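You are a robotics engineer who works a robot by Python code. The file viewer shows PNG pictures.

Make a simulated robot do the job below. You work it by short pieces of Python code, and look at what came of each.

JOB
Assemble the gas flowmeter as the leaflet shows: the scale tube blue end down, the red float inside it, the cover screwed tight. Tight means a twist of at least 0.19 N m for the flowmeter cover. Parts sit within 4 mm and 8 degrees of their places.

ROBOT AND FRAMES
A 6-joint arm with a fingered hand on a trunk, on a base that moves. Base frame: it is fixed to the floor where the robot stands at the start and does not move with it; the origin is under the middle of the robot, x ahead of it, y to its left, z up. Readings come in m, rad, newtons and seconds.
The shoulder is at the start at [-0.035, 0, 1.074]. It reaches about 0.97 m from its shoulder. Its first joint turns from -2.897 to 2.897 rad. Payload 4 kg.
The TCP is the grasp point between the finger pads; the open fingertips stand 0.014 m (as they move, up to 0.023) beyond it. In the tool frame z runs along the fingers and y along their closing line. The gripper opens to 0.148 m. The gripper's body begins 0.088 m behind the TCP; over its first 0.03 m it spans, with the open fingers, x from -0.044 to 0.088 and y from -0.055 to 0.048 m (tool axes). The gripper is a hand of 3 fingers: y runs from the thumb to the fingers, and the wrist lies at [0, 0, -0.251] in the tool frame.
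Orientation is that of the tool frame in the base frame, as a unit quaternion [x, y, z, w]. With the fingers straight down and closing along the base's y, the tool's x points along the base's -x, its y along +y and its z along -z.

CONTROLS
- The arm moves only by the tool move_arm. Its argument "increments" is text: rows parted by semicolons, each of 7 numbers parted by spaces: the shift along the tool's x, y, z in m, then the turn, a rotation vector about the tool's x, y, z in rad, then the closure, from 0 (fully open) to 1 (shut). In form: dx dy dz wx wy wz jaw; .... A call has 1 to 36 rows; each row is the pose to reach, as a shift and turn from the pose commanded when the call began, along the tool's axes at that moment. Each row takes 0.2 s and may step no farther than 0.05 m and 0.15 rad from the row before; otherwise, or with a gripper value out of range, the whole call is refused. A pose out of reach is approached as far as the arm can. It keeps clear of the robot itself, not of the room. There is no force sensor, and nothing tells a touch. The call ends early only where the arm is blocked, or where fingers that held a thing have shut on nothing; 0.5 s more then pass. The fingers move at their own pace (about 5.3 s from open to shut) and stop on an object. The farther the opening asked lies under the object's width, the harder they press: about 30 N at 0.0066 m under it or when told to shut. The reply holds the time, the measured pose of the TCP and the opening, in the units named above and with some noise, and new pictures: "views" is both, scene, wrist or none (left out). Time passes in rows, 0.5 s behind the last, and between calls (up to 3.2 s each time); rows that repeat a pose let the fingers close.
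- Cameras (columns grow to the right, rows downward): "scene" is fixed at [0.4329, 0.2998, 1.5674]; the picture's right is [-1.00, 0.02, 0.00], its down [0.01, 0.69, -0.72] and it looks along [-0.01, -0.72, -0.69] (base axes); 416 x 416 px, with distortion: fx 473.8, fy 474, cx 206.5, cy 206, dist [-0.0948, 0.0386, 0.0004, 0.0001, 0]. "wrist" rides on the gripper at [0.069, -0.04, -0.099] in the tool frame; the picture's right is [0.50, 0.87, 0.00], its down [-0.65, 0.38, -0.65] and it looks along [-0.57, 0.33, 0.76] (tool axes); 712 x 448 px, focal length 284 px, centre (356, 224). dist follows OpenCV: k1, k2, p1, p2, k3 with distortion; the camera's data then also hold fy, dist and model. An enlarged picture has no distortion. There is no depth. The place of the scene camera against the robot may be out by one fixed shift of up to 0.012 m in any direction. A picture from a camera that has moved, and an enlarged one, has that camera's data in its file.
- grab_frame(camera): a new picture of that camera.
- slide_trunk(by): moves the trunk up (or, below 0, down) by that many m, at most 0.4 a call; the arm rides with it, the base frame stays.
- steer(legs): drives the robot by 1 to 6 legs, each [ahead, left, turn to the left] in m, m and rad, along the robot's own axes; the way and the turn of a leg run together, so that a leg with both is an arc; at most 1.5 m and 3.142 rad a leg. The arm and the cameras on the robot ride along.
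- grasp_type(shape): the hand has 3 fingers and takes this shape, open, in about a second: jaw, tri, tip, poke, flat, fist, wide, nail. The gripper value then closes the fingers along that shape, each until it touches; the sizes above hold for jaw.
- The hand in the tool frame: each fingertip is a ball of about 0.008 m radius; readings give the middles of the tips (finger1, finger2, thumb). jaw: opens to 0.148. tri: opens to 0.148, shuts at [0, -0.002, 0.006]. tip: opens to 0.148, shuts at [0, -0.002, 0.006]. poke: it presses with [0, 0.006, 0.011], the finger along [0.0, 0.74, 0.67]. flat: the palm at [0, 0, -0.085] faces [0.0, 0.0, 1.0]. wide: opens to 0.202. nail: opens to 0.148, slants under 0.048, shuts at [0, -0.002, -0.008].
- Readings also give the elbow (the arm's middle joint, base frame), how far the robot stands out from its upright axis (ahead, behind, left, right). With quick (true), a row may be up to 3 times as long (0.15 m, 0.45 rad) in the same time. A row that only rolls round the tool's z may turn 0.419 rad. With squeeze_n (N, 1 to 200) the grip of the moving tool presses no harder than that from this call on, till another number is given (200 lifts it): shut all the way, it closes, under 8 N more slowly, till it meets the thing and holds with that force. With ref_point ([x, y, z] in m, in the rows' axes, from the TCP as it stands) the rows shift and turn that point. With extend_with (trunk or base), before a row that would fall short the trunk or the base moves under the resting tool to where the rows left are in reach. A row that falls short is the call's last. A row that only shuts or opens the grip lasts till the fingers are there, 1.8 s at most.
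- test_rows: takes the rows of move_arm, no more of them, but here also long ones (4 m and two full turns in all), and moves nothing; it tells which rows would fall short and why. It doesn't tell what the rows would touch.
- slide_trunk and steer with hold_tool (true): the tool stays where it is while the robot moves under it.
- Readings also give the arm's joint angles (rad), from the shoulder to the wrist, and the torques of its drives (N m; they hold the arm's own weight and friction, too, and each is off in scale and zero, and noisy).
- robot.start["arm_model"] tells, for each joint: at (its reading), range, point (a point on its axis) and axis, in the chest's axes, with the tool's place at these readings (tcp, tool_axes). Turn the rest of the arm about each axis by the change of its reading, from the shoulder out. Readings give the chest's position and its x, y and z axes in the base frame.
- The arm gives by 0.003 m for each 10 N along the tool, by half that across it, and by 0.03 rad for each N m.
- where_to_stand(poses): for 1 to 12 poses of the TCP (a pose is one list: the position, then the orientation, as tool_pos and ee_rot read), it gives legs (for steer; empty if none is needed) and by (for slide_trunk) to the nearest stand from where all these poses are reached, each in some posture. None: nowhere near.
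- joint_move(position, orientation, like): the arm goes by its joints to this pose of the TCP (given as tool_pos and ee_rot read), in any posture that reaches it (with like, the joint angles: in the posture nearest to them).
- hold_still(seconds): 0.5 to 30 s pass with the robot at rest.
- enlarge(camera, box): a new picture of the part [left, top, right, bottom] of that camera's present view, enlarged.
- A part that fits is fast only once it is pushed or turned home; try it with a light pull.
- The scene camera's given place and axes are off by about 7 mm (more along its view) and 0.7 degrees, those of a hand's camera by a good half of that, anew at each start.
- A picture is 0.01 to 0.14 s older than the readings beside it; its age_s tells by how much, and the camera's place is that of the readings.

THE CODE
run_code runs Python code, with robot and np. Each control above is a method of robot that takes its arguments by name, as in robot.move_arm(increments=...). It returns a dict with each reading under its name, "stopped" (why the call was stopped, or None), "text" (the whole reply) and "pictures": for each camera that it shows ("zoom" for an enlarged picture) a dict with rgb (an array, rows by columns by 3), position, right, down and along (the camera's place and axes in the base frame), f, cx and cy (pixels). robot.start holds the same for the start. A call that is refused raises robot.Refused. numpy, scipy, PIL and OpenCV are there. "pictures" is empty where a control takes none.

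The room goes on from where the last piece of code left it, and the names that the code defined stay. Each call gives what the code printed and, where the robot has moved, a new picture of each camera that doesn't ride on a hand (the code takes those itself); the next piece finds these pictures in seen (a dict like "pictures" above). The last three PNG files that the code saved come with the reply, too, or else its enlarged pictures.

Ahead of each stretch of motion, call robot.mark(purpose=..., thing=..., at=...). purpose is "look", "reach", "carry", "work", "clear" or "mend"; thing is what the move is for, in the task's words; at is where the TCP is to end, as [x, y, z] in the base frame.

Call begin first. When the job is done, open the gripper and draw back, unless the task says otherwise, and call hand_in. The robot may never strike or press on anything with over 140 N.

Request:
begin()

```text
The code runs in /workdir/runs/start0.
clock: 0.0
tool_pos: [0.2919, -0.1847, 1.2013]
ee_rot: [0.0, 1.0, 0.0, -0.001]
grip_width: 0.1479
shape: jaw
fingertips: [[0.071, 0.0413, 0.0058], [-0.0703, 0.0415, 0.0058], [0.0001, -0.0819, 0.0057]]
joint angles: [0.621, -0.171, 0.0, 1.7, 0.099, 1.475, -2.196]
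joint torques: [0.84, -7.66, -0.51, -8.19, 0.15, 0.05, -0.12]
elbow: [0.0051, 0.0151, 1.447]
trunk travel left (down, up): [-0.227, 0.09]
robot x, y, heading: [-0.0014, -0.0014, -0.001]
stands out: [0.375, 0.302, 0.36, 0.276]
chest position: [-0.0635, -0.0003, 1.0799]
chest axes: [[0.9858, 0.0, -0.1679], [0.0, 1.0, 0.0], [0.1679, 0.0, 0.9858]]
at 0 s; pictures: scene
```

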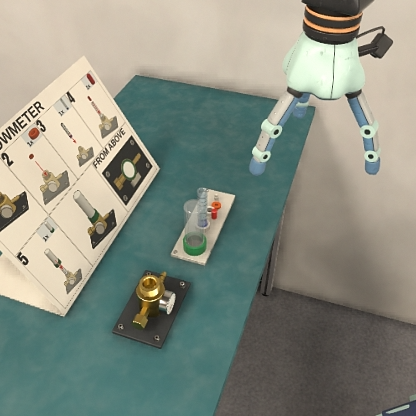

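```python
from PIL import Image
import cv2
print({k:(v if k!='pictures' else None) for k,v in robot.start.items()})
def save(p,name):
    Image.fromarray(p['rgb']).save(name)
def zoom(cam,box,name):
    r=robot.enlarge(camera=cam,box=box)
    p=r['pictures']['zoom']; save(p,name); return p
z1=zoom('scene',[0,50,170,220],'z1.png')
z2=zoom('scene',[0,160,160,320],'z2.png')
z3=zoom('scene',[160,175,250,265],'z3.png')
print({k:(v if k!='rgb' else v.shape) for k,v in z1.items()})
```

```text
{'stopped': None, 'text': 'clock: 0.0\ntool_pos: [0.2919, -0.1847, 1.2013]\nee_rot: [0.0, 1.0, 0.0, -0.001]\ngrip_width: 0.1479\nshape: jaw\nfingertips: [[0.071, 0.0413, 0.0058], [-0.0703, 0.0415, 0.0058], [0.0001, -0.0819, 0.0057]]\njoint angles: [0.621, -0.171, 0.0, 1.7, 0.099, 1.475, -2.196]\njoint torques: [0.84, -7.66, -0.51, -8.19, 0.15, 0.05, -0.12]\nelbow: [0.0051, 0.0151, 1.447]\ntrunk travel left (down, up): [-0.227, 0.09]\nrobot x, y, heading: [-0.0014, -0.0014, -0.001]\nstands out: [0.375, 0.302, 0.36, 0.276]\nchest position: [-0.0635, -0.0003, 1.0799]\nchest axes: [[0.9858, 0.0, -0.1679], [0.0, 1.0, 0.0], [0.1679, 0.0, 0.9858]]', 'clock': 0.0, 'tool_pos': [0.2919, -0.1847, 1.2013], 'ee_rot': [0.0, 1.0, 0.0, -0.001], 'grip_width': 0.1479, 'shape': 'jaw', 'fingertips': [[0.071, 0.0413, 0.0058], [-0.0703, 0.0415, 0.0058], [0.0001, -0.0819, 0.0057]], 'joint angles': [0.621, -0.171, 0.0, 1.7, 0.099, 1.475, -2.196], 'joint torques': [0.84, -7.66, -0.51, -8.19, 0.15, 0.05, -0.12], 'elbow': [0.0051, 0.0151, 1.447], 'trunk travel left (down, up)': [-0.227, 0.09], 'robot x, y, heading': [-0.0014, -0.0014, -0.001], 'stands out': [0.375, 0.302, 0.36, 0.276], 'chest position': [-0.0635, -0.0003, 1.0799], 'chest axes': [[0.9858, 0.0, -0.1679], [0.0, 1.0, 0.0], [0.1679, 0.0, 0.9858]], 'pictures':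 None, 'arm_model': {'at': [0.62186, -0.17052, 0.0, 1.69925, 0.09861, 1.47515, -2.19545], 'range': [[-2.86234, 2.86234], [-1.46608, 2.05949], [0.0, 0.0], [0.03491, 2.56563], [-2.86234, 2.86234], [-2.00713, 2.00713], [-3.00197, 3.00197]], 'point': [[0.03, 0.0, -0.1675], [0.03, 0.0, 0.0], [0.0145, 0.0111, 0.1107], [0.0088, 0.0152, 0.3754], [0.0973, -0.0483, 0.4181], [0.2882, -0.1851, 0.4279], [0.3, -0.1851, 0.3589]], 'axis': [[0.0, 0.0, -1.0], [0.5826, 0.8128, 0.0], [0.0, 0.0, 0.0], [0.5826, 0.8128, 0.0], [0.812, -0.5821, 0.042], [0.5764, 0.8112, 0.0984], [0.1685, -0.0001, -0.9857]], 'slides': [False, False, False, False, False, False, False], 'tcp': [0.3304, -0.1851, 0.1808], 'tool_axes': [[-0.9857, -0.0001, -0.1685], [0.0, 1.0, -0.0002], [0.1685, -0.0001, -0.9857]]}}
{'position': array([0.4329, 0.2998, 1.5674]), 'right': array([-0.9998,  0.0206,  0.    ]), 'down': array([ 0.0142,  0.6892, -0.7244]), 'along': array([-0.0149, -0.7243, -0.6893]), 'f': 1122.6, 'cx': 502.5, 'cy': 380.8, 'age_s': 0.084, 'rgb': (416, 416, 3)}
at 0 s; pictures: z1.png, z2.png, z3.png
```

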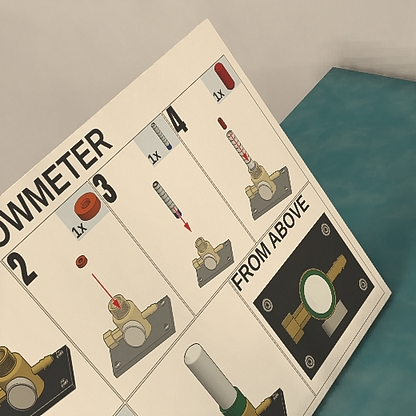

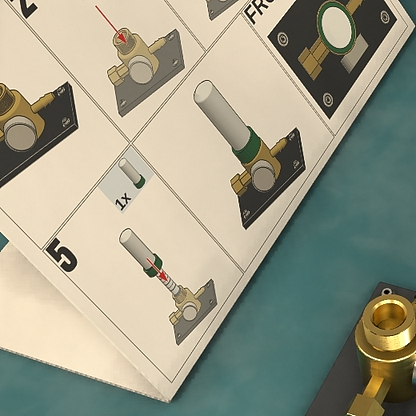

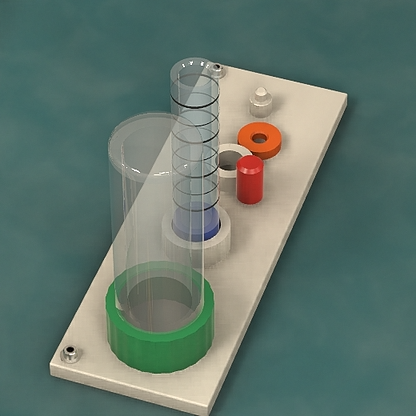

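```python
z4=zoom('scene',[115,265,195,345],'z4.png')
z5=zoom('scene',[185,180,240,235],'z5.png')
z6=zoom('scene',[0,110,90,210],'z6.png')
```

```text
at 0 s; pictures: z4.png, z5.png, z6.png
```

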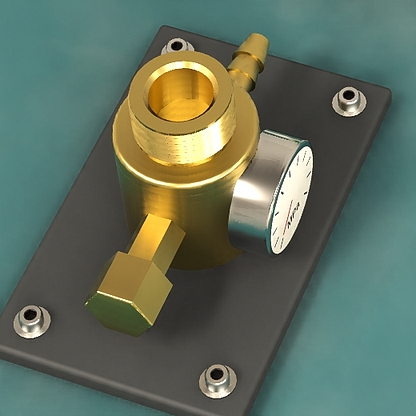

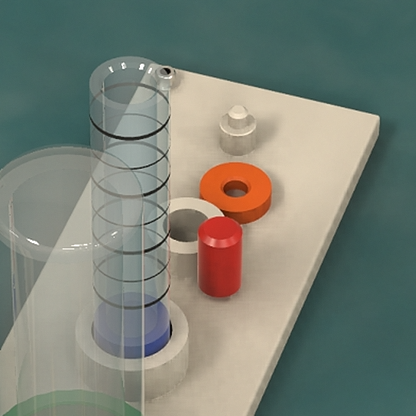

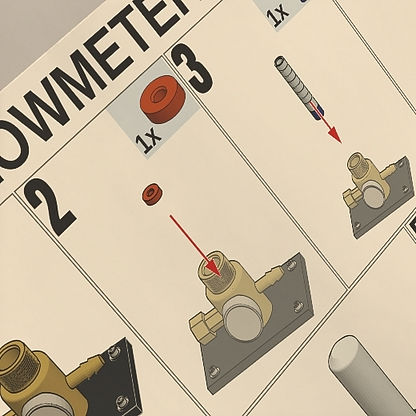

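```python
z7=zoom('scene',[45,95,115,175],'z7.png')
z8=zoom('scene',[65,65,135,145],'z8.png')
w0=robot.grab_frame(camera='wrist')['pictures']['wrist']; save(w0,'w0.png')
print({k:(v if k!='rgb' else v.shape) for k,v in w0.items()})
s0=robot.grab_frame(camera='scene')['pictures']['scene']
print({k:(v if k!='rgb' else v.shape) for k,v in s0.items()})
```

```text
{'position': array([ 0.2241, -0.224 ,  1.3006]), 'right': array([-0.5012,  0.8653, -0.0013]), 'down': array([0.6547, 0.3802, 0.6533]), 'along': array([ 0.5658,  0.3266, -0.7571]), 'f': 284.3, 'cx': 356.0, 'cy': 224.0, 'age_s': 0.027, 'rgb': (448, 712, 3)}
{'position': array([0.4329, 0.2998, 1.5674]), 'right': array([-0.9998,  0.0206,  0.    ]), 'down': array([ 0.0142,  0.6892, -0.7244]), 'along': array([-0.0149, -0.7243, -0.6893]), 'f': 473.8, 'cx': 206.5, 'cy': 206.0, 'fy': 474.0, 'dist': array([-0.0948,  0.0386,  0.0004,  0.0001,  0.    ]), 'model': 'radial', 'age_s': 0.084, 'rgb': (416, 416, 3)}
at 0 s; pictures: z7.png, z8.png, w0.png
```

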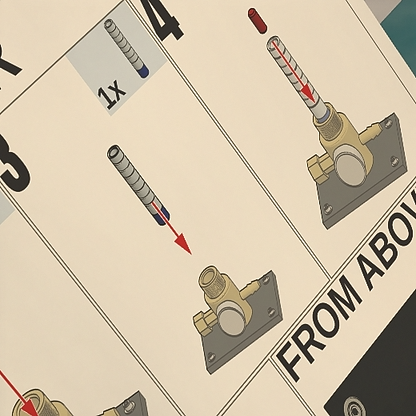

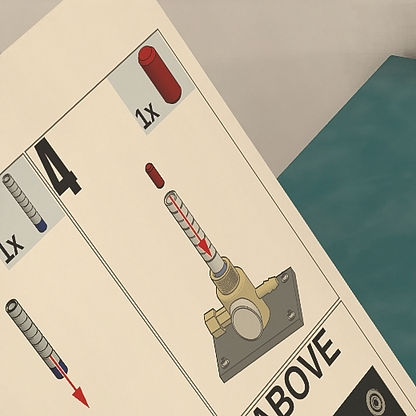

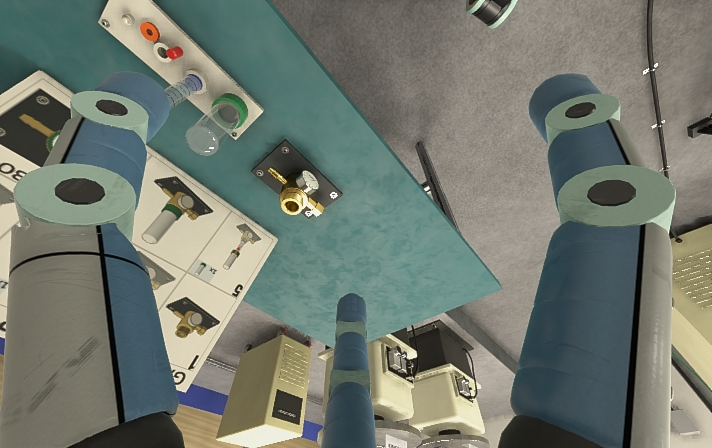

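```python
wz1=zoom('wrist',[90,0,280,160],'wz1.png')
wz2=zoom('wrist',[240,130,360,230],'wz2.png')
wz3=zoom('wrist',[100,0,220,110],'wz3.png')
for w in (wz1,wz2,wz3,z3,z4,z5): print({k:(v if k!='rgb' else v.shape) for k,v in w.items()})
```

```text
{'position': array([ 0.2241, -0.224 ,  1.3006]), 'right': array([-0.5012,  0.8653, -0.0013]), 'down': array([0.6547, 0.3802, 0.6533]), 'along': array([ 0.5658,  0.3266, -0.7571]), 'f': 796.0, 'cx': 834.8, 'cy': 627.2, 'age_s': 0.027, 'rgb': (448, 712, 3)}
{'position': array([ 0.2241, -0.224 ,  1.3006]), 'right': array([-0.5012,  0.8653, -0.0013]), 'down': array([0.6547, 0.3802, 0.6533]), 'along': array([ 0.5658,  0.3266, -0.7571]), 'f': 1273.7, 'cx': 606.9, 'cy': 421.1, 'age_s': 0.027, 'rgb': (448, 712, 3)}
{'position': array([ 0.2241, -0.224 ,  1.3006]), 'right': array([-0.5012,  0.8653, -0.0013]), 'down': array([0.6547, 0.3802, 0.6533]), 'along': array([ 0.5658,  0.3266, -0.7571]), 'f': 1157.9, 'cx': 1154.3, 'cy': 912.3, 'age_s': 0.027, 'rgb': (448, 712, 3)}
{'position': array([0.4329, 0.2998, 1.5674]), 'right': array([-0.9998,  0.0206,  0.    ]), 'down': array([ 0.0142,  0.6892, -0.7244]), 'along': array([-0.0149, -0.7243, -0.6893]), 'f': 2185.4, 'cx': 214.7, 'cy': 143.0, 'age_s': 0.084, 'rgb': (416, 416, 3)}
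{'position': array([0.4329, 0.2998, 1.5674]), 'right': array([-0.9998,  0.0206,  0.    ]), 'down': array([ 0.0142,  0.6892, -0.7244]), 'along': array([-0.0149, -0.7243, -0.6893]), 'f': 2420.5, 'cx': 473.7, 'cy': -301.7, 'age_s': 0.084, 'rgb': (416, 416, 3)}
{'position': array([0.4329, 0.2998, 1.5674]), 'right': array([-0.9998,  0.0206,  0.    ]), 'down': array([ 0.0142,  0.6892, -0.7244]), 'along': array([-0.0149, -0.7243, -0.6893]), 'f': 3584.3, 'cx': 162.4, 'cy': 196.8, 'age_s': 0.084, 'rgb': (416, 416, 3)}
at 0 s; pictures: wz1.png, wz2.png, wz3.png
```

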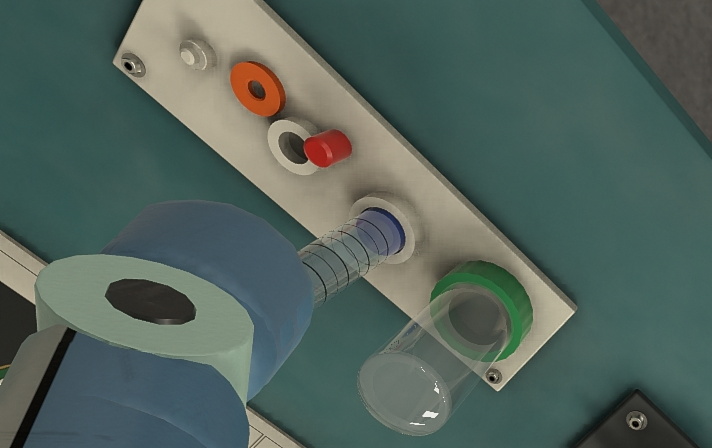

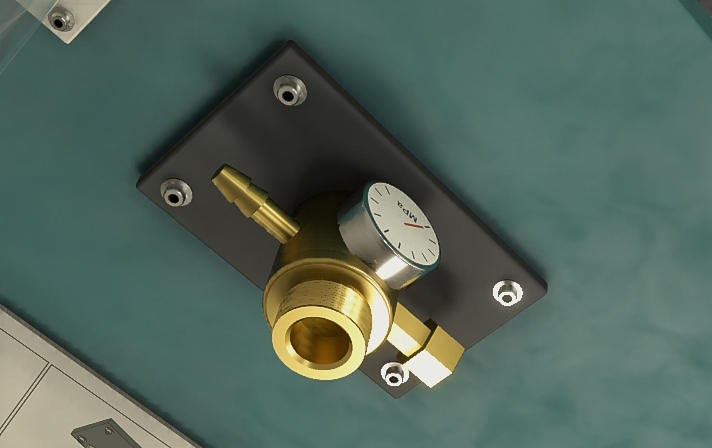

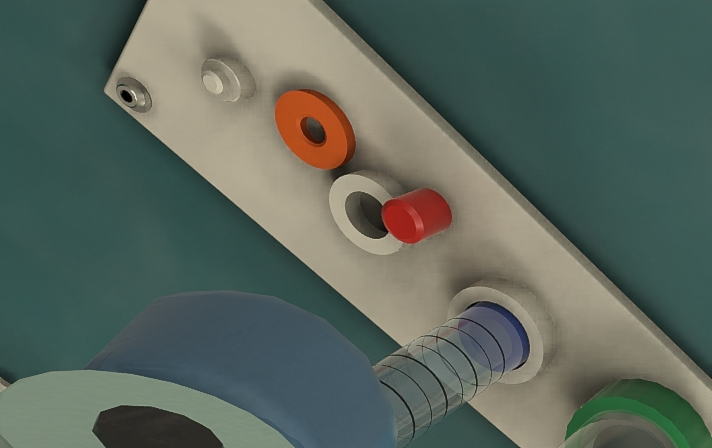

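```python
def ray(p,u,v):
    if 'dist' in p:
        K=np.array([[p['f'],0,p['cx']],[0,p['fy'],p['cy']],[0,0,1]])
        x,y=cv2.undistortPoints(np.array([[[u,v]]],float),K,np.array(p['dist']))[0,0]
    else:
        x=(u-p['cx'])/p['f']; y=(v-p['cy'])/p['f']
    d=np.array(p['along'])+x*np.array(p['right'])+y*np.array(p['down'])
    return np.array(p['position']),d/np.linalg.norm(d)
def tri(*rs):
    A=np.zeros((3,3));b=np.zeros(3)
    for o,d in rs:
        M=np.eye(3)-np.outer(d,d);A+=M;b+=M@o
    X=np.linalg.solve(A,b)
    return X,[np.linalg.norm(np.cross(X-o,d)) for o,d in rs]
def onz(p,u,v,z):
    o,d=ray(p,u,v);return o+d*(z-o[2])/d[2]
def proj(p,X):
    d=np.atleast_2d(X)-p['position'];z=d@p['along']
    return np.stack([p['cx']+p['f']*(d@p['right'])/z,p['cy']+p['f']*(d@p['down'])/z],-1)
np.set_printoptions(precision=4,suppress=True)
pts={'seal':((z5,235,187),(wz3,312,130)),
'float top':((z5,220,231),(wz3,400,221)),
'peg top':((z5,238,111),(wz3,211,82)),
'cup':((z5,191,219),(wz3,367,214)),
'screw far':((z5,166,72),(wz3,127,96)),
'screw near':((z3,69,350),(wz1,493,378)),
'cover top':((z3,154,143),(wz1,403,393)),
'body top':((z4,181,90),(wz2,319,343)),
'b screw1':((z4,350,95),(wz2,288,95)),
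'b screw2':((z4,177,45),(wz2,173,197)),
'b screw3':((z4,217,375),(wz2,507,298)),
'b screw4':((z4,29,315),(wz2,394,378)),
'tray corner':((z3,209,407),(wz1,577,308)),
'tube socket':((z5,132,330),(wz3,496,335)),
}
for k,(a,b) in pts.items():
    print(k,*tri(ray(*a),ray(*b)))
```

```text
seal [ 0.3964 -0.4211  0.8825] [np.float64(0.002172142123048043), np.float64(0.0021721421230482085)]
float top [ 0.402  -0.3885  0.8976] [np.float64(0.0018169861186488453), np.float64(0.0018169861186489427)]
peg top [ 0.395  -0.4438  0.8903] [np.float64(0.0020913282677445444), np.float64(0.002091328267744596)]
cup [ 0.4091 -0.4013  0.8894] [np.float64(0.0022876937340185507), np.float64(0.0022876937340183543)]
screw far [ 0.4147 -0.4697  0.8822] [np.float64(0.002110178909969901), np.float64(0.002110178909969734)]
screw near [ 0.4793 -0.2975  0.8791] [np.float64(0.002558336091226306), np.float64(0.0025583360912262423)]
cover top [ 0.4421 -0.3108  0.9839] [np.float64(0.0026334059543152107), np.float64(0.0026334059543151388)]
body top [ 0.5153 -0.1764  0.9405] [np.float64(0.0022897641590085157), np.float64(0.002289764159008282)]
b screw1 [ 0.4641 -0.2192  0.8804] [np.float64(0.001948170506911389), np.float64(0.0019481705069114186)]
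b screw2 [ 0.5262 -0.2422  0.8803] [np.float64(0.002348125907784552), np.float64(0.002348125907784435)]
b screw3 [ 0.5046 -0.1107  0.8791] [np.float64(0.002018729380184543), np.float64(0.0020187293801846528)]
b screw4 [ 0.5667 -0.1335  0.8788] [np.float64(0.002572241627006458), np.float64(0.002572241627006369)]
tray corner [ 0.4214 -0.2698  0.8745] [np.float64(0.0026846629178212387), np.float64(0.00268466291782105)]
tube socket [ 0.4259 -0.3607  0.8883] [np.float64(0.0021230336117348727), np.float64(0.00212303361173493)]
at 0 s; pictures: none, as the robot has not moved
```

```python
h1=zoom('scene',[240,110,310,180],'h1.png')
h2=zoom('scene',[330,110,400,180],'h2.png')
h3=zoom('scene',[230,0,416,186],'h3.png')
r=robot.grab_frame(camera='wrist')
print(r.keys()); print(r['text'])
r=robot.enlarge(camera='wrist',box=[0,0,100,100])
print(r.keys()); print(r['text'])
r=robot.test_rows(increments='0 0 0.01 0 0 0 0')
print(r)
```

```text
dict_keys(['stopped', 'text', 'taken', 'pictures'])
taken
dict_keys(['stopped', 'text', '4.48 times; it has an f, cx and cy of its own', 'pictures'])
4.48 times; it has an f, cx and cy of its own
{'stopped': None, 'text': 'every row is in reach\nfingertips at the last pose, as now bent (base frame): [[0.221, -0.144, 1.186], [0.363, -0.144, 1.186], [0.292, -0.267, 1.186]]', 'every row is in reach': '', 'fingertips at the last pose, as now bent (base frame)': [[0.221, -0.144, 1.186], [0.363, -0.144, 1.186], [0.292, -0.267, 1.186]], 'pictures': {}}
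at 0 s; pictures: scene, h1.png, h2.png, h3.png
```

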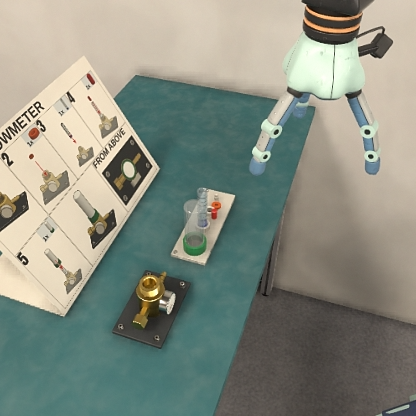

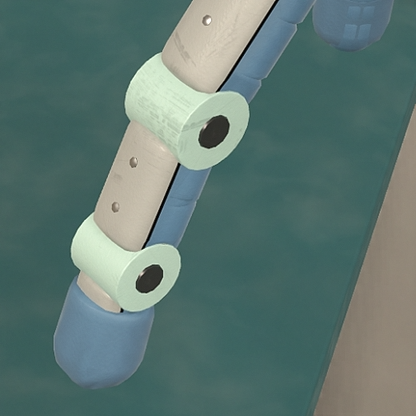

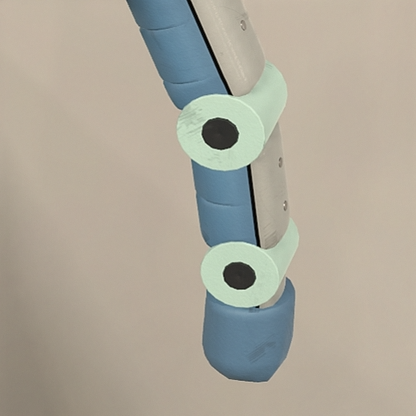

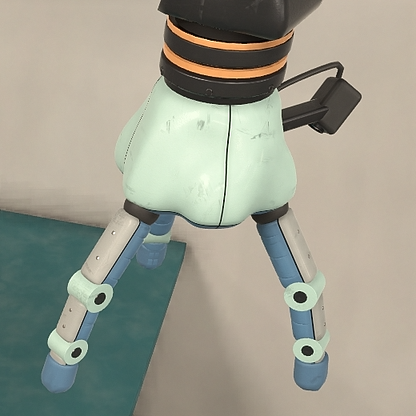

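```python
from scipy.spatial.transform import Rotation as Rot, Slerp
R0=np.array([[-1,0,0],[0,1,0],[0,0,-1.]])
def Ryaw(deg): return Rot.from_euler('z',deg,degrees=True).as_matrix()@R0
cmd={'p':np.array(robot.start['tool_pos']),'R':Rot.from_quat(robot.start['ee_rot']).as_matrix(),'c':0.0}
log=[]
def rows_of(path):
    out=[]
    for p,R,c in path:
        d=cmd['R'].T@(np.array(p)-cmd['p']); w=Rot.from_matrix(cmd['R'].T@R).as_rotvec()
        out.append(' '.join('%.5f'%x for x in (*d,*w,c)))
    return '; '.join(out)
def show(r):
    print('stopped',r['stopped'],'| t',r['clock'],'pos',r['tool_pos'],'rot',r['ee_rot'],'w',r['grip_width'])
    print(' cmd',cmd['p'],' err',np.array(r['tool_pos'])-cmd['p'],' rot err',Rot.from_matrix(Rot.from_quat(r['ee_rot']).as_matrix()@cmd['R'].T).as_rotvec())
    print(' tips',r['fingertips']);print(' q',r['joint angles'],'tau',r['joint torques'],'base',r['robot x, y, heading'],'chest',r['chest position'])
def go(path,quiet=False,**kw):
    r=robot.move_arm(increments=rows_of(path),**kw)
    cmd['p']=np.array(path[-1][0],float);cmd['R']=path[-1][1].copy();cmd['c']=path[-1][2]
    log.append((dict(cmd),r))
    if not quiet: show(r)
    if r['stopped']: print(r['text'])
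    return r
def ease(t): return t*t*(3-2*t)
def line(p1,R1,c1,n,p0=None,Ra=None,c0=None,lin=False):
    p0=cmd['p'] if p0 is None else np.array(p0);Ra=cmd['R'] if Ra is None else Ra;c0=cmd['c'] if c0 is None else c0
    w=Rot.from_matrix(R1@Ra.T).as_rotvec();out=[]
    for i in range(1,n+1):
        s=i/n if lin else ease(i/n)
        out.append((p0+(np.array(p1)-p0)*s,Rot.from_rotvec(w*s).as_matrix()@Ra,c0+(c1-c0)*i/n))
    return out
def clo(w): return float(np.clip(1-w/0.148,0,1))
path=line([0.394,-0.419,1.01],Ryaw(-42),clo(0.034),20)
print(robot.test_rows(increments=rows_of(path))['text'])
robot.mark(purpose='reach',thing='seal ring',at=[0.396,-0.421,0.891])
r1=go(path)
w1=robot.grab_frame(camera='wrist')['pictures']['wrist']; save(w1,'w1.png')
print({k:(v if k!='rgb' else v.shape) for k,v in w1.items()})
```

```text
every row is in reach
fingertips at the last pose, as now bent (base frame): [[0.369, -0.341, 1.005], [0.475, -0.436, 1.005], [0.34, -0.48, 1.005]]
stopped None | t 4.5 pos [0.394, -0.4193, 1.011] rot [0.356, 0.934, 0.0, 0.0] w 0.0349
 cmd [ 0.394 -0.419  1.01 ]  err [ 0.     -0.0003  0.001 ]  rot err [0.     0.     0.0047]
 tips [[0.0188, 0.0106, 0.0048], [-0.0181, 0.0103, 0.0055], [0.0, -0.0243, 0.0048]]
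 q [0.82, 0.553, 0.0, 1.246, 0.131, 1.23, -1.698] tau [2.91, -19.0, -0.53, -7.71, 0.16, -0.01, -0.15] base [-0.0014, -0.0014, -0.001] chest [-0.0636, -0.0002, 1.0799]
{'position': array([ 0.3174, -0.403 ,  1.1093]), 'right': array([ 0.2023,  0.9793, -0.0002]), 'down': array([ 0.7418, -0.1531,  0.6529]), 'along': array([ 0.6394, -0.1322, -0.7574]), 'f': 284.3, 'cx': 356.0, 'cy': 224.0, 'age_s': 0.031, 'rgb': (448, 712, 3)}
at 4 s; pictures: scene, w1.png
```

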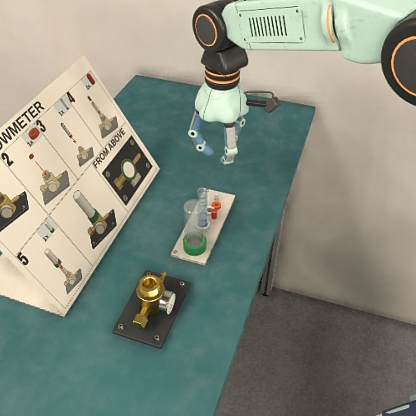

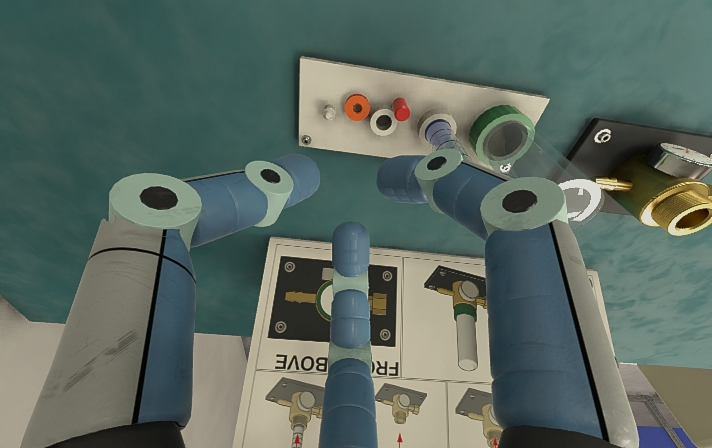

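```python
a1=zoom('wrist',[290,55,430,150],'a1.png')
a2=zoom('wrist',[410,85,610,225],'a2.png')
a3=zoom('wrist',[572,110,712,245],'a3.png')
for w in (a1,a2,a3): print({k:(v if k!='rgb' else v.shape) for k,v in w.items()})
print(repr(w1['position'].tolist()),w1['right'].tolist())
```

```text
{'position': array([ 0.3174, -0.403 ,  1.1093]), 'right': array([ 0.2023,  0.9793, -0.0002]), 'down': array([ 0.7418, -0.1531,  0.6529]), 'along': array([ 0.6394, -0.1322, -0.7574]), 'f': 1340.7, 'cx': 337.1, 'cy': 797.0, 'age_s': 0.031, 'rgb': (448, 712, 3)}
{'position': array([ 0.3174, -0.403 ,  1.1093]), 'right': array([ 0.2023,  0.9793, -0.0002]), 'down': array([ 0.7418, -0.1531,  0.6529]), 'along': array([ 0.6394, -0.1322, -0.7574]), 'f': 909.8, 'cx': -136.8, 'cy': 444.8, 'age_s': 0.031, 'rgb': (448, 712, 3)}
{'position': array([ 0.3174, -0.403 ,  1.1093]), 'right': array([ 0.2023,  0.9793, -0.0002]), 'down': array([ 0.7418, -0.1531,  0.6529]), 'along': array([ 0.6394, -0.1322, -0.7574]), 'f': 943.5, 'cx': -469.4, 'cy': 378.3, 'age_s': 0.031, 'rgb': (448, 712, 3)}
[0.3174, -0.403, 1.1093] [0.2023, 0.9793, -0.0002]
at 4 s; pictures: a1.png, a2.png, a3.png
```

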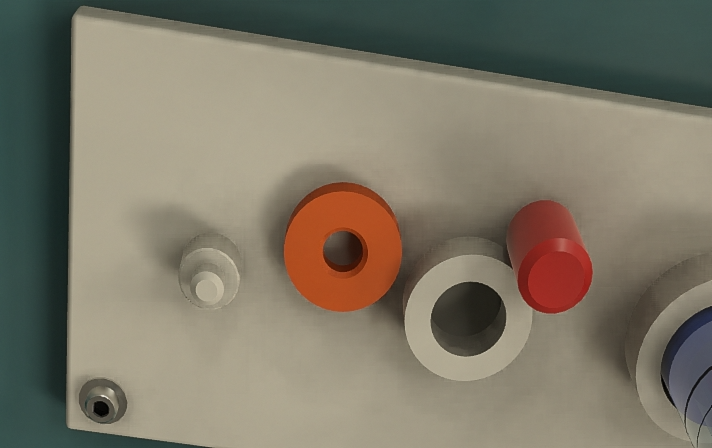

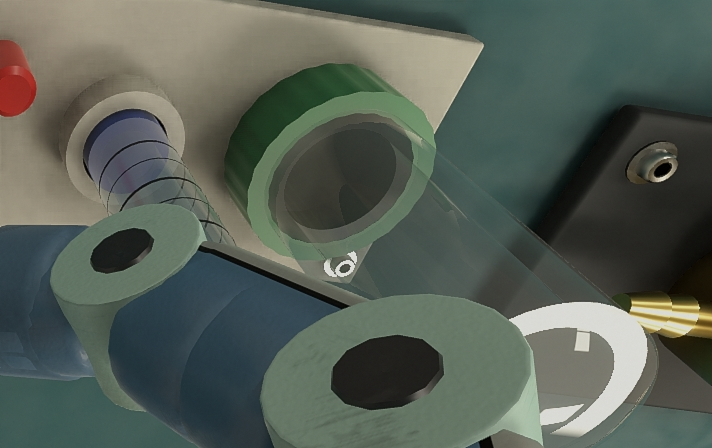

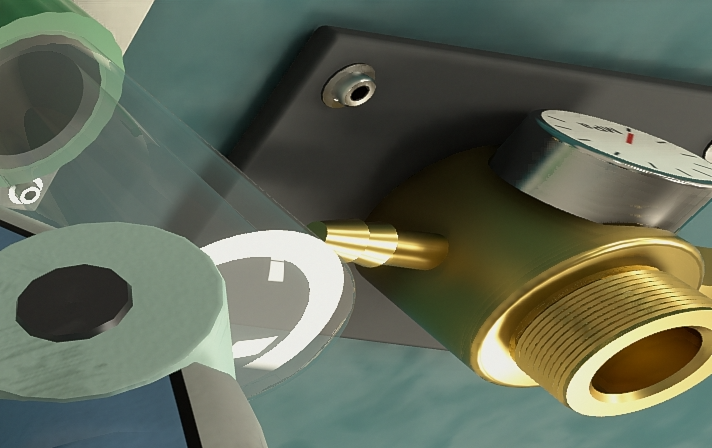

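```python
a4=zoom('wrist',[230,130,480,290],'a4.png')
a5=zoom('scene',[178,100,250,172],'a5.png')
a6=zoom('scene',[170,180,240,250],'a6.png')
for w in (a4,a5,a6): print({k:(v if k!='rgb' else v.shape) for k,v in w.items()})
```

```text
{'position': array([ 0.3174, -0.403 ,  1.1093]), 'right': array([ 0.2023,  0.9793, -0.0002]), 'down': array([ 0.7418, -0.1531,  0.6529]), 'along': array([ 0.6394, -0.1322, -0.7574]), 'f': 796.0, 'cx': 358.8, 'cy': 263.2, 'age_s': 0.031, 'rgb': (448, 712, 3)}
{'position': array([0.4329, 0.2998, 1.5674]), 'right': array([-0.9998,  0.0206,  0.    ]), 'down': array([ 0.0142,  0.6892, -0.7244]), 'along': array([-0.0149, -0.7243, -0.6893]), 'f': 2718.5, 'cx': 164.6, 'cy': 611.1, 'age_s': 0.055, 'rgb': (416, 416, 3)}
{'position': array([0.4329, 0.2998, 1.5674]), 'right': array([-0.9998,  0.0206,  0.    ]), 'down': array([ 0.0142,  0.6892, -0.7244]), 'along': array([-0.0149, -0.7243, -0.6893]), 'f': 2813.2, 'cx': 216.9, 'cy': 154.4, 'age_s': 0.055, 'rgb': (416, 416, 3)}
at 4 s; pictures: a4.png, a5.png, a6.png
```

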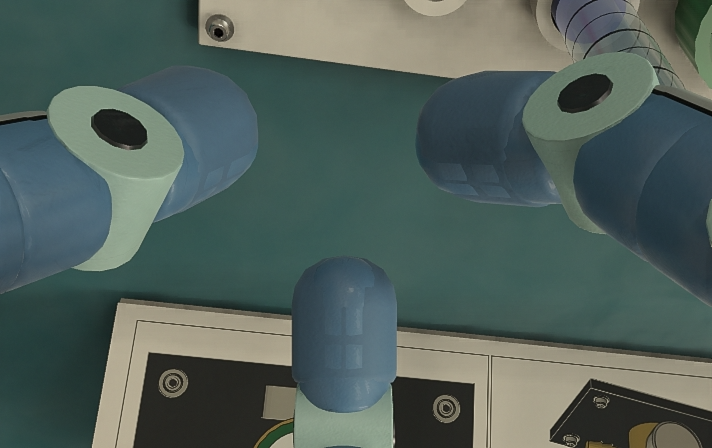

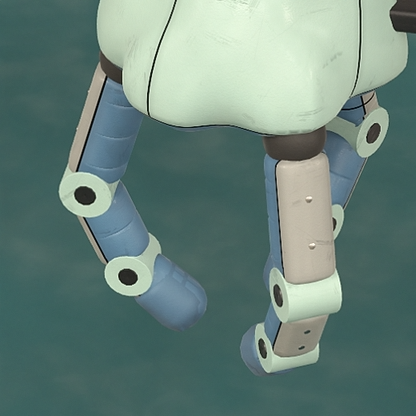

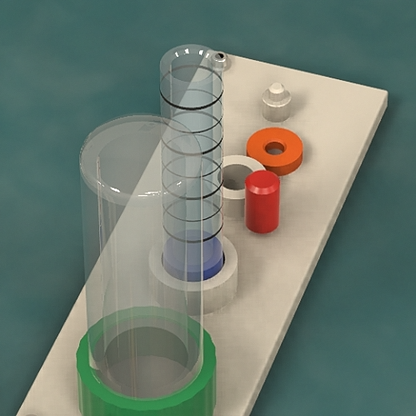

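```python
from scipy.optimize import least_squares
from scipy.ndimage import map_coordinates, gaussian_filter, label
def dark(p,u,v,rad,frac=0.35):
    g=p['rgb'].astype(float).mean(2)
    for it in range(3):
        yy,xx=np.mgrid[0:g.shape[0],0:g.shape[1]]
        m=(xx-u)**2+(yy-v)**2<=rad**2
        lo=np.percentile(g[m],5);hi=np.percentile(g[m],80)
        b=m&(g<lo+frac*(hi-lo));L,n=label(b)
        k=L[int(round(v)),int(round(u))] or (np.argmax(np.bincount(L[L>0])))
        u,v=xx[L==k].mean(),yy[L==k].mean()
    return u+0.5,v+0.5
def crop(p,u,v,r=20,s=5,marks=()):
    im=cv2.copyMakeBorder(p['rgb'],r,r,r,r,cv2.BORDER_CONSTANT);u0,v0=int(u),int(v)
    c=cv2.resize(im[v0:v0+2*r,u0:u0+2*r],None,fx=s,fy=s,interpolation=cv2.INTER_CUBIC)
    cv2.drawMarker(c,(int((u-u0+r)*s),int((v-v0+r)*s)),(255,0,255),cv2.MARKER_CROSS,12,1)
    return c
obs={
'screw far':[(z5,*dark(z5,167,70,6)),(wz3,*dark(wz3,127,96,8)),(a1,*dark(a1,101,408,12))],
'screw near':[(z3,*dark(z3,69,350,5)),(wz1,*dark(wz1,493,378,6)),(a2,344.5,268.5)],
'b1':[(z4,*dark(z4,350,95,8)),(wz2,*dark(wz2,288,95,8)),(a3,*dark(a3,361,92,11))],
'b2':[(z4,*dark(z4,177,45,8)),(wz2,*dark(wz2,173,197,8))],
'b3':[(z4,*dark(z4,217,375,8)),(wz2,507.5,298)],
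'b4':[(z4,*dark(z4,29,315,8)),(wz2,394.5,378)],
'seal':[(z5,235.5,187.5),(wz3,312,130.5),(a1,343,252)],
'float top':[(z5,220,229),(wz3,400,222),(a1,556,281)],
'peg top':[(z5,238,110),(wz3,211,82),(a1,207,290)],
'cup':[(z5,191,219),(wz3,367,214),(a1,468.5,319)],
'body top':[(z4,181.5,90),(wz2,319,343),(a3,646,360)],
}
rows=[]
for k,v in obs.items():
    cs=[crop(*o,r=20,s=4) for o in v]
    while len(cs)<3: cs.append(np.zeros_like(cs[0]))
    rows.append(np.vstack(cs))
Image.fromarray(np.hstack(rows[:6])).save('c.png')
Image.fromarray(np.hstack(rows[6:])).save('c2.png')
```

```text
at 4 s; pictures: c.png, c2.png
```

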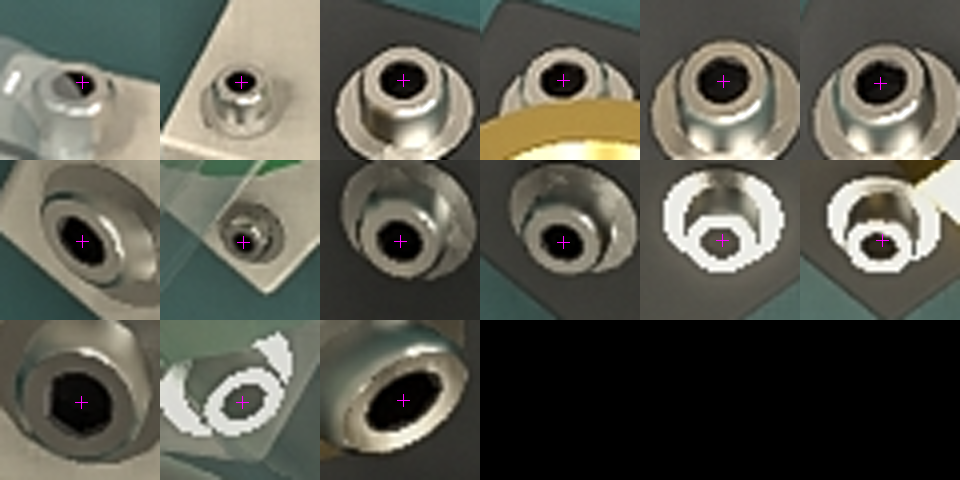

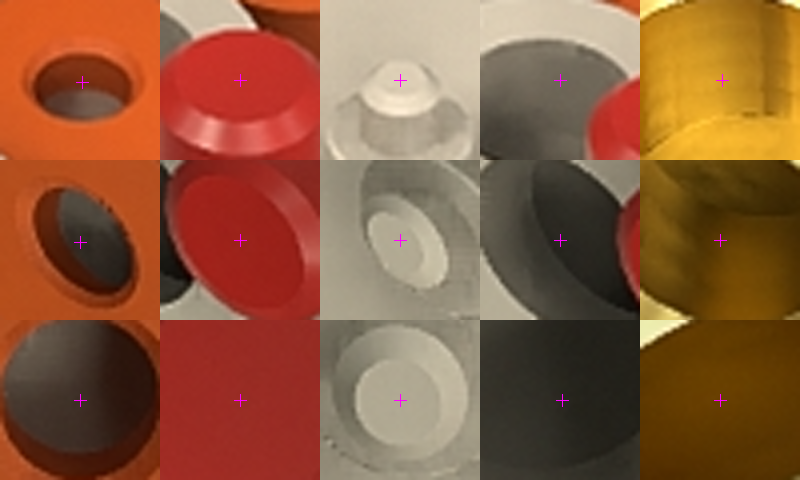

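```python
obs['screw far'][0]=(z5,166.3,70.0)
obs['peg top']=[(z5,238,108),(wz3,209.8,83),(a1,206.3,290.5)]
obs['float top']=[(z5,220,228),(wz3,401,222.5),(a1,556,281)]
obs['seal'][0]=(z5,235.5,187)
# nominal camera in the tool frame
el=np.arcsin(0.7574)
al=np.array([-np.cos(el)*np.cos(np.pi/6),np.cos(el)*0.5,np.sin(el)]);ri=np.array([0.5,np.sqrt(3)/2,0]);dn=np.cross(al,ri)
Rtc=np.stack([ri,dn,al],1);ptc=np.array([0.0686,-0.0396,-0.099])
def camR(p):
    M=np.stack([p['right'],p['down'],p['along']],1);U,_,V=np.linalg.svd(M);return U@V
def isw(p): return abs(p['position'][2]-1.5674)>1e-3 or abs(p['position'][1]-0.2998)>1e-3
def toolof(p):
    R=camR(p)@Rtc.T;return p['position']-R@ptc,R
for w in (w0,w1):
    t,R=toolof(w);print(t,Rot.from_matrix(R@R0.T).as_rotvec(degrees=True))
def fix(p,x):
    q=dict(p);R=camR(p)
    if isw(p):
        t,Rt=toolof(p);q['position']=p['position']+Rt@x[0:3];R=R@Rot.from_rotvec(x[3:6]).as_matrix()
    else:
        q['position']=p['position']+x[6:9];R=R@Rot.from_rotvec(x[9:12]).as_matrix()
    q['right'],q['down'],q['along']=R.T
    return q
FA={'f1':30,'f2':150,'th':270}
discs=[(w0,w0,'o','th','d',1,112,108,22),(w0,w0,'o','th','m',1,80,191,32),(w0,w0,'o','f1','d',-1,580,110,22),(w0,w0,'o','f1','m',-1,612,192,32),
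(h1,w0,'o','f2','m',-1,214,131,25),(h1,w0,'o','f2','d',-1,150,279,22),(h2,w0,'o','f1','m',1,218,134,25),(h2,w0,'o','f1','d',1,238,276,22),
(a4,w1,'ct','th','d',1,118,128,40),(a4,w1,'c','f1','d',-1,586,93,40),(w1,w1,'ct','th','m',1,158,197,26),(a2,w1,'c','f1','m',-1,388,371,75),
(a5,w1,'c','f2','m',-1,84,195,17),(a5,w1,'c','f2','d',-1,127,277,15),(a5,w1,'c','f1','m',1,278,296,14),(a5,w1,'c','f1','d',1,262,349,12),(a5,w1,'ct','th','m',1,373,133,14)]
discs=[(*d[:6],*dark(d[0],d[6],d[7],d[8],0.5)) for d in discs]
print([np.round(d[6:],1) for d in discs])
def dpt(g,f,side,w):
    a=np.radians(FA[f]);e=np.array([np.cos(a),np.sin(a),0]);t=np.array([-np.sin(a),np.cos(a),0])
    return g[0]*e+np.array([0,0,g[1]])+side*w*t
def BA(verbose=True):
    names=list(obs);gk=sorted({(d[2],d[4]) for d in discs})
    X0=[tri(*[ray(*o) for o in obs[k]])[0] for k in names]
    g0=[[0.06 if k[0]=='o' else 0.04,-0.01 if k[1]=='d' else -0.035] for k in gk]
    x0=np.r_[np.zeros(12),0.009,0.01,np.ravel(g0),np.ravel(X0)];ng=len(gk)
    def res(x,pr=False):
        r=list(x[0:3]/0.003)+list(x[3:6]/0.005)+list(x[6:9]/0.008)+list(x[9:12]/0.009)
        G=x[14:14+2*ng].reshape(-1,2);X=x[14+2*ng:].reshape(-1,3)
        for k,Xk in zip(names,X):
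            es=[proj(fix(p,x),Xk)[0]-[u,v] for p,u,v in obs[k]]
            if pr: print(k,Xk,np.round(es,1).tolist())
            r+=list(np.ravel(es)/0.7)
        for p,wp,st,f,j,side,u,v in discs:
            t,R=toolof(wp);e=proj(fix(p,x),t+R@dpt(G[gk.index((st,j))],f,side,x[12 if j=='d' else 13]))[0]-[u,v]
            if pr: print(st,f,j,G[gk.index((st,j))],np.round(e,1))
            r+=list(e/1.2)
        z=[X[names.index(k)][2] for k in ('b1','b2','b3','b4')];r+=list((z-np.mean(z))/0.0001)
        r.append((X[names.index('screw far')][2]-X[names.index('screw near')][2])/0.0001)
        return np.array(r)
    s=least_squares(res,x0,x_scale=0.001,loss='soft_l1')
    if verbose: res(s.x,True)
    sd=np.sqrt(np.diag(np.linalg.inv(s.jac.T@s.jac)))
    print('cal',s.x[:14],'\nsd',sd[:14],'cost',s.cost)
    return s.x[:12],dict(zip(names,s.x[14+2*ng:].reshape(-1,3))),dict(zip(names,sd[14+2*ng:].reshape(-1,3)))
cal,P,Psd=BA();print(Psd['seal'],Psd['body top'])
```

```text
[ 0.2927 -0.1844  1.2016] [-0.051  -0.0601  0.0806]
[ 0.395  -0.419   1.0103] [ -0.0112   0.0006 -41.6709]
[array([111.8, 107.8]), array([ 79.8, 191.5]), array([580.4, 110.4]), array([611.7, 193.1]), array([214.4, 132.2]), array([149.8, 279.2]), array([220.1, 133.8]), array([239.3, 275.9]), array([119.4, 129. ]), array([584.2,  93.2]), array([158.9, 198.2]), array([386.2, 372.2]), array([ 84.9, 195.7]), array([128., 277.]), array([277.9, 295.8]), array([262.4, 348.6]), array([373.4, 133.5])]
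screw far [ 0.42   -0.4662  0.8748] [[-0.2, 0.2], [0.2, 0.0], [-0.2, -0.1]]
screw near [ 0.4836 -0.2914  0.8748] [[-0.1, -0.7], [0.1, 0.1], [0.2, -0.1]]
b1 [ 0.4686 -0.2122  0.876 ] [[-0.2, 0.0], [0.6, -0.1], [-0.3, -0.1]]
b2 [ 0.5307 -0.2348  0.876 ] [[-0.2, -0.2], [0.3, -0.2]]
b3 [ 0.5081 -0.1032  0.876 ] [[-0.0, -0.1], [0.1, 0.1]]
b4 [ 0.5701 -0.1257  0.8759] [[0.3, -0.2], [-0.0, 1.2]]
seal [ 0.4012 -0.4169  0.8752] [[0.4, 0.0], [0.2, 0.1], [-0.1, 0.2]]
float top [ 0.4068 -0.3832  0.8924] [[-0.2, -0.0], [-0.3, 0.6], [-0.0, -0.4]]
peg top [ 0.3999 -0.44    0.8837] [[0.5, 0.3], [-0.1, -0.1], [0.0, 0.3]]
cup [ 0.4143 -0.3975  0.8818] [[-0.5, 0.2], [-2.1, -0.2], [0.4, -0.3]]
body top [ 0.5191 -0.1697  0.9363] [[0.3, 1.2], [-0.3, -1.8], [0.1, 2.7]]
o th d [ 0.0783 -0.02  ] [2.4 1.4]
o th m [ 0.0666 -0.0517] [-0.3  1.1]
o f1 d [ 0.0783 -0.02  ] [ 1.4 -1.2]
o f1 m [ 0.0666 -0.0517] [-0.1 -0.9]
o f2 m [ 0.0666 -0.0517] [-0.1 -0. ]
o f2 d [ 0.0783 -0.02  ] [0.  0.1]
o f1 m [ 0.0666 -0.0517] [-0.3  0.1]
o f1 d [ 0.0783 -0.02  ] [ 0.2 -0.1]
ct th d [ 0.0347 -0.0186] [-0.  0.]
c f1 d [ 0.0384 -0.0136] [-0.4  0.1]
ct th m [ 0.0549 -0.0454] [ 0.7 -0.3]
c f1 m [ 0.0519 -0.0447] [-0.2 -0.1]
c f2 m [ 0.0519 -0.0447] [-0.5 -0.7]
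c f2 d [ 0.0384 -0.0136] [-1.3 -0.3]
c f1 m [ 0.0519 -0.0447] [ 1.4 -0.2]
c f1 d [ 0.0384 -0.0136] [0.  0.2]
ct th m [ 0.0549 -0.0454] [ 0.8 -1.1]
cal [-0.0041  0.0045  0.0001 -0.0003  0.0022  0.0009 -0.0008  0.0034  0.001
 -0.0083 -0.0044 -0.005   0.0085  0.0089] 
sd [0.0003 0.0002 0.0028 0.0013 0.001  0.0008 0.0007 0.0011 0.0029 0.0009
 0.0008 0.0015 0.0003 0.0003] cost 20.34937880913281
[0.0003 0.0002 0.0029] [0.0006 0.0004 0.0028]
at 4 s; pictures: none, as the robot has not moved
```

```python
def draw(p,items,s=1,cal_=None):
    q=fix(p,cal if cal_ is None else cal_);im=cv2.resize(p['rgb'],None,fx=s,fy=s,interpolation=cv2.INTER_CUBIC)
    for it in items:
        col=it[-1] if isinstance(it[-1],tuple) else (255,0,255)
        if it[0]=='ball':
            c,r=np.array(it[1]),it[2];d=c-q['position'];D=np.linalg.norm(d);d=d/D
            a=np.cross(d,[0,0,1.]);a/=np.linalg.norm(a);b=np.cross(d,a);th=np.linspace(0,2*np.pi,73)
            X=c-d*r*r/D+r*np.sqrt(1-r*r/D/D)*(np.outer(np.cos(th),a)+np.outer(np.sin(th),b))
        elif it[0]=='circ':
            X=circ(it[1],it[2],it[3] if len(it)>3 and not isinstance(it[3],tuple) else np.array([0,0,1.]))
        else: X=np.array(it[1])
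        uv=proj(q,X)*s-0.5
        cv2.polylines(im,[np.round(uv*16).astype(np.int32)],False,col,1,cv2.LINE_AA,4)
    return im
def circ(c,r,n=np.array([0,0,1.]),th=np.linspace(0,2*np.pi,73)):
    n=np.array(n,float);n/=np.linalg.norm(n);a=np.array([1.,0,0]);a-=n*(a@n);a/=np.linalg.norm(a);b=np.cross(n,a)
    return np.array(c)+r*(np.outer(np.cos(th),a)+np.outer(np.sin(th),b))
def tipballs(wp,tips,r=0.008):
    t,R=toolof(wp);return [('ball',t+R@np.array(k),r) for k in tips]
Image.fromarray(draw(a4,tipballs(w1,r1['fingertips']),1.5)).save('o1.png')
Image.fromarray(np.hstack([draw(a5,tipballs(w1,r1['fingertips'])),draw(h1,tipballs(w0,robot.start['fingertips'])),draw(h2,tipballs(w0,robot.start['fingertips']))])).save('o2.png')
Image.fromarray(draw(w0,tipballs(w0,robot.start['fingertips']),1.5)).save('o3.png')
```

```text
at 4 s; pictures: o1.png, o2.png, o3.png
```

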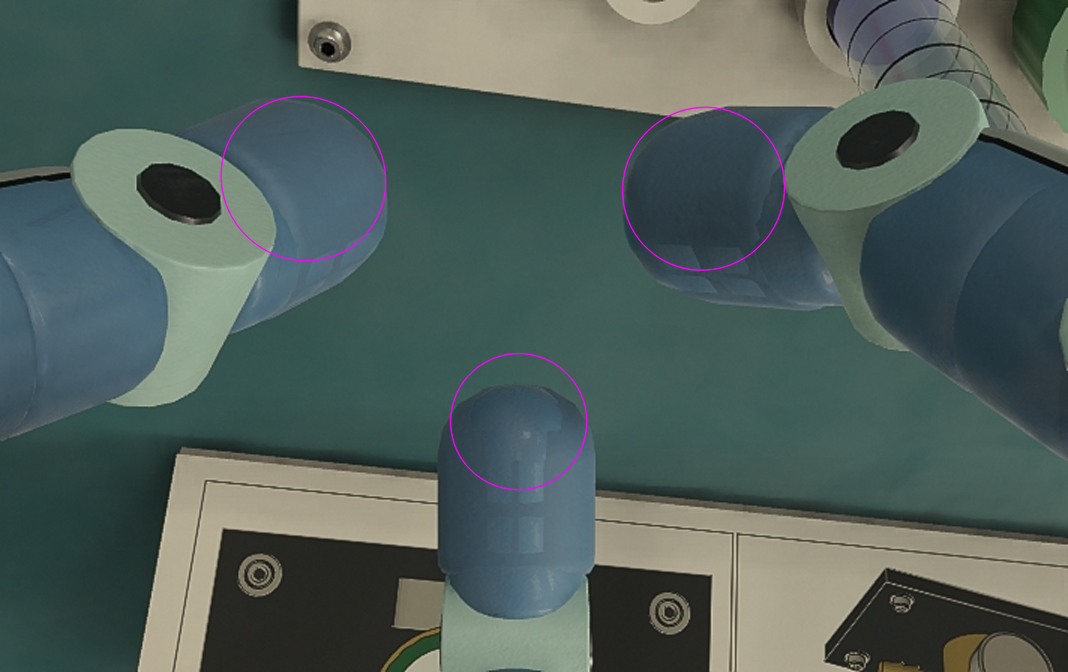

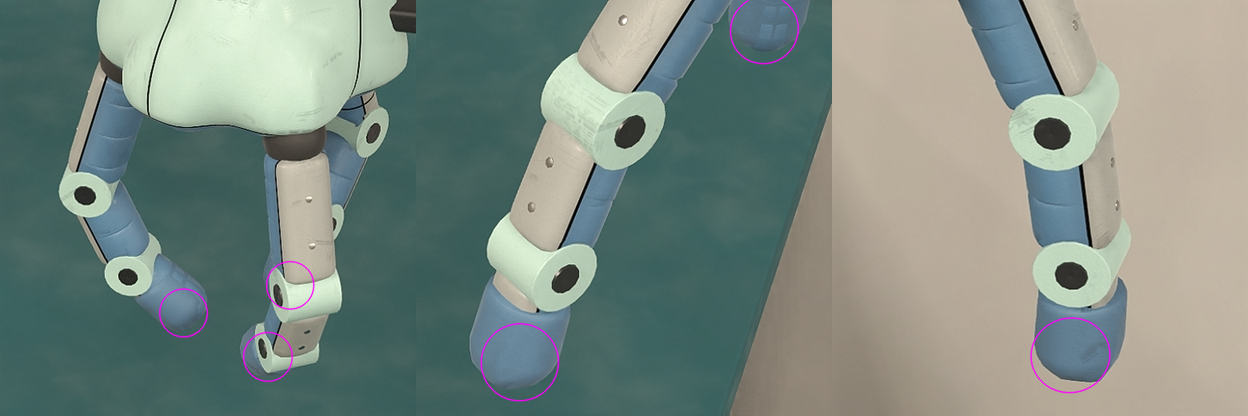

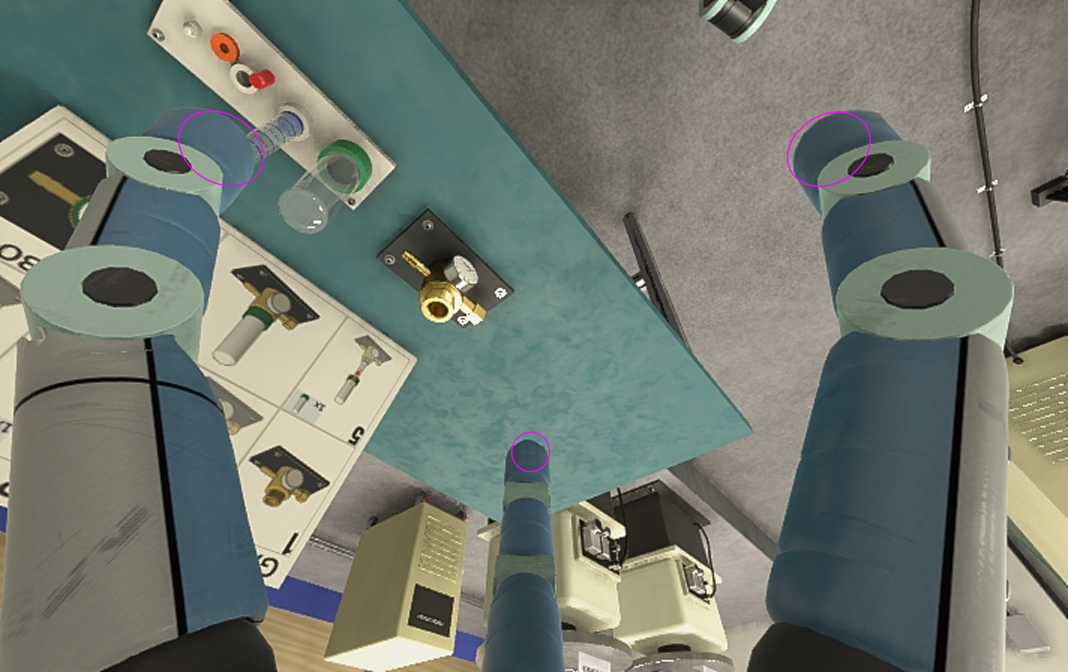

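```python
c2=cal.copy();c2[2]+=0.0035;c2[8]-=0.0035
Image.fromarray(draw(a4,tipballs(w1,r1['fingertips']),1.5,c2)).save('o1.png')
Image.fromarray(np.hstack([draw(a5,tipballs(w1,r1['fingertips']),1,c2),draw(h1,tipballs(w0,robot.start['fingertips']),1,c2),draw(h2,tipballs(w0,robot.start['fingertips']),1,c2)])).save('o2.png')
Image.fromarray(draw(w0,tipballs(w0,robot.start['fingertips']),1.5,c2)).save('o3.png')
```

```text
at 4 s; pictures: o1.png, o2.png, o3.png
```

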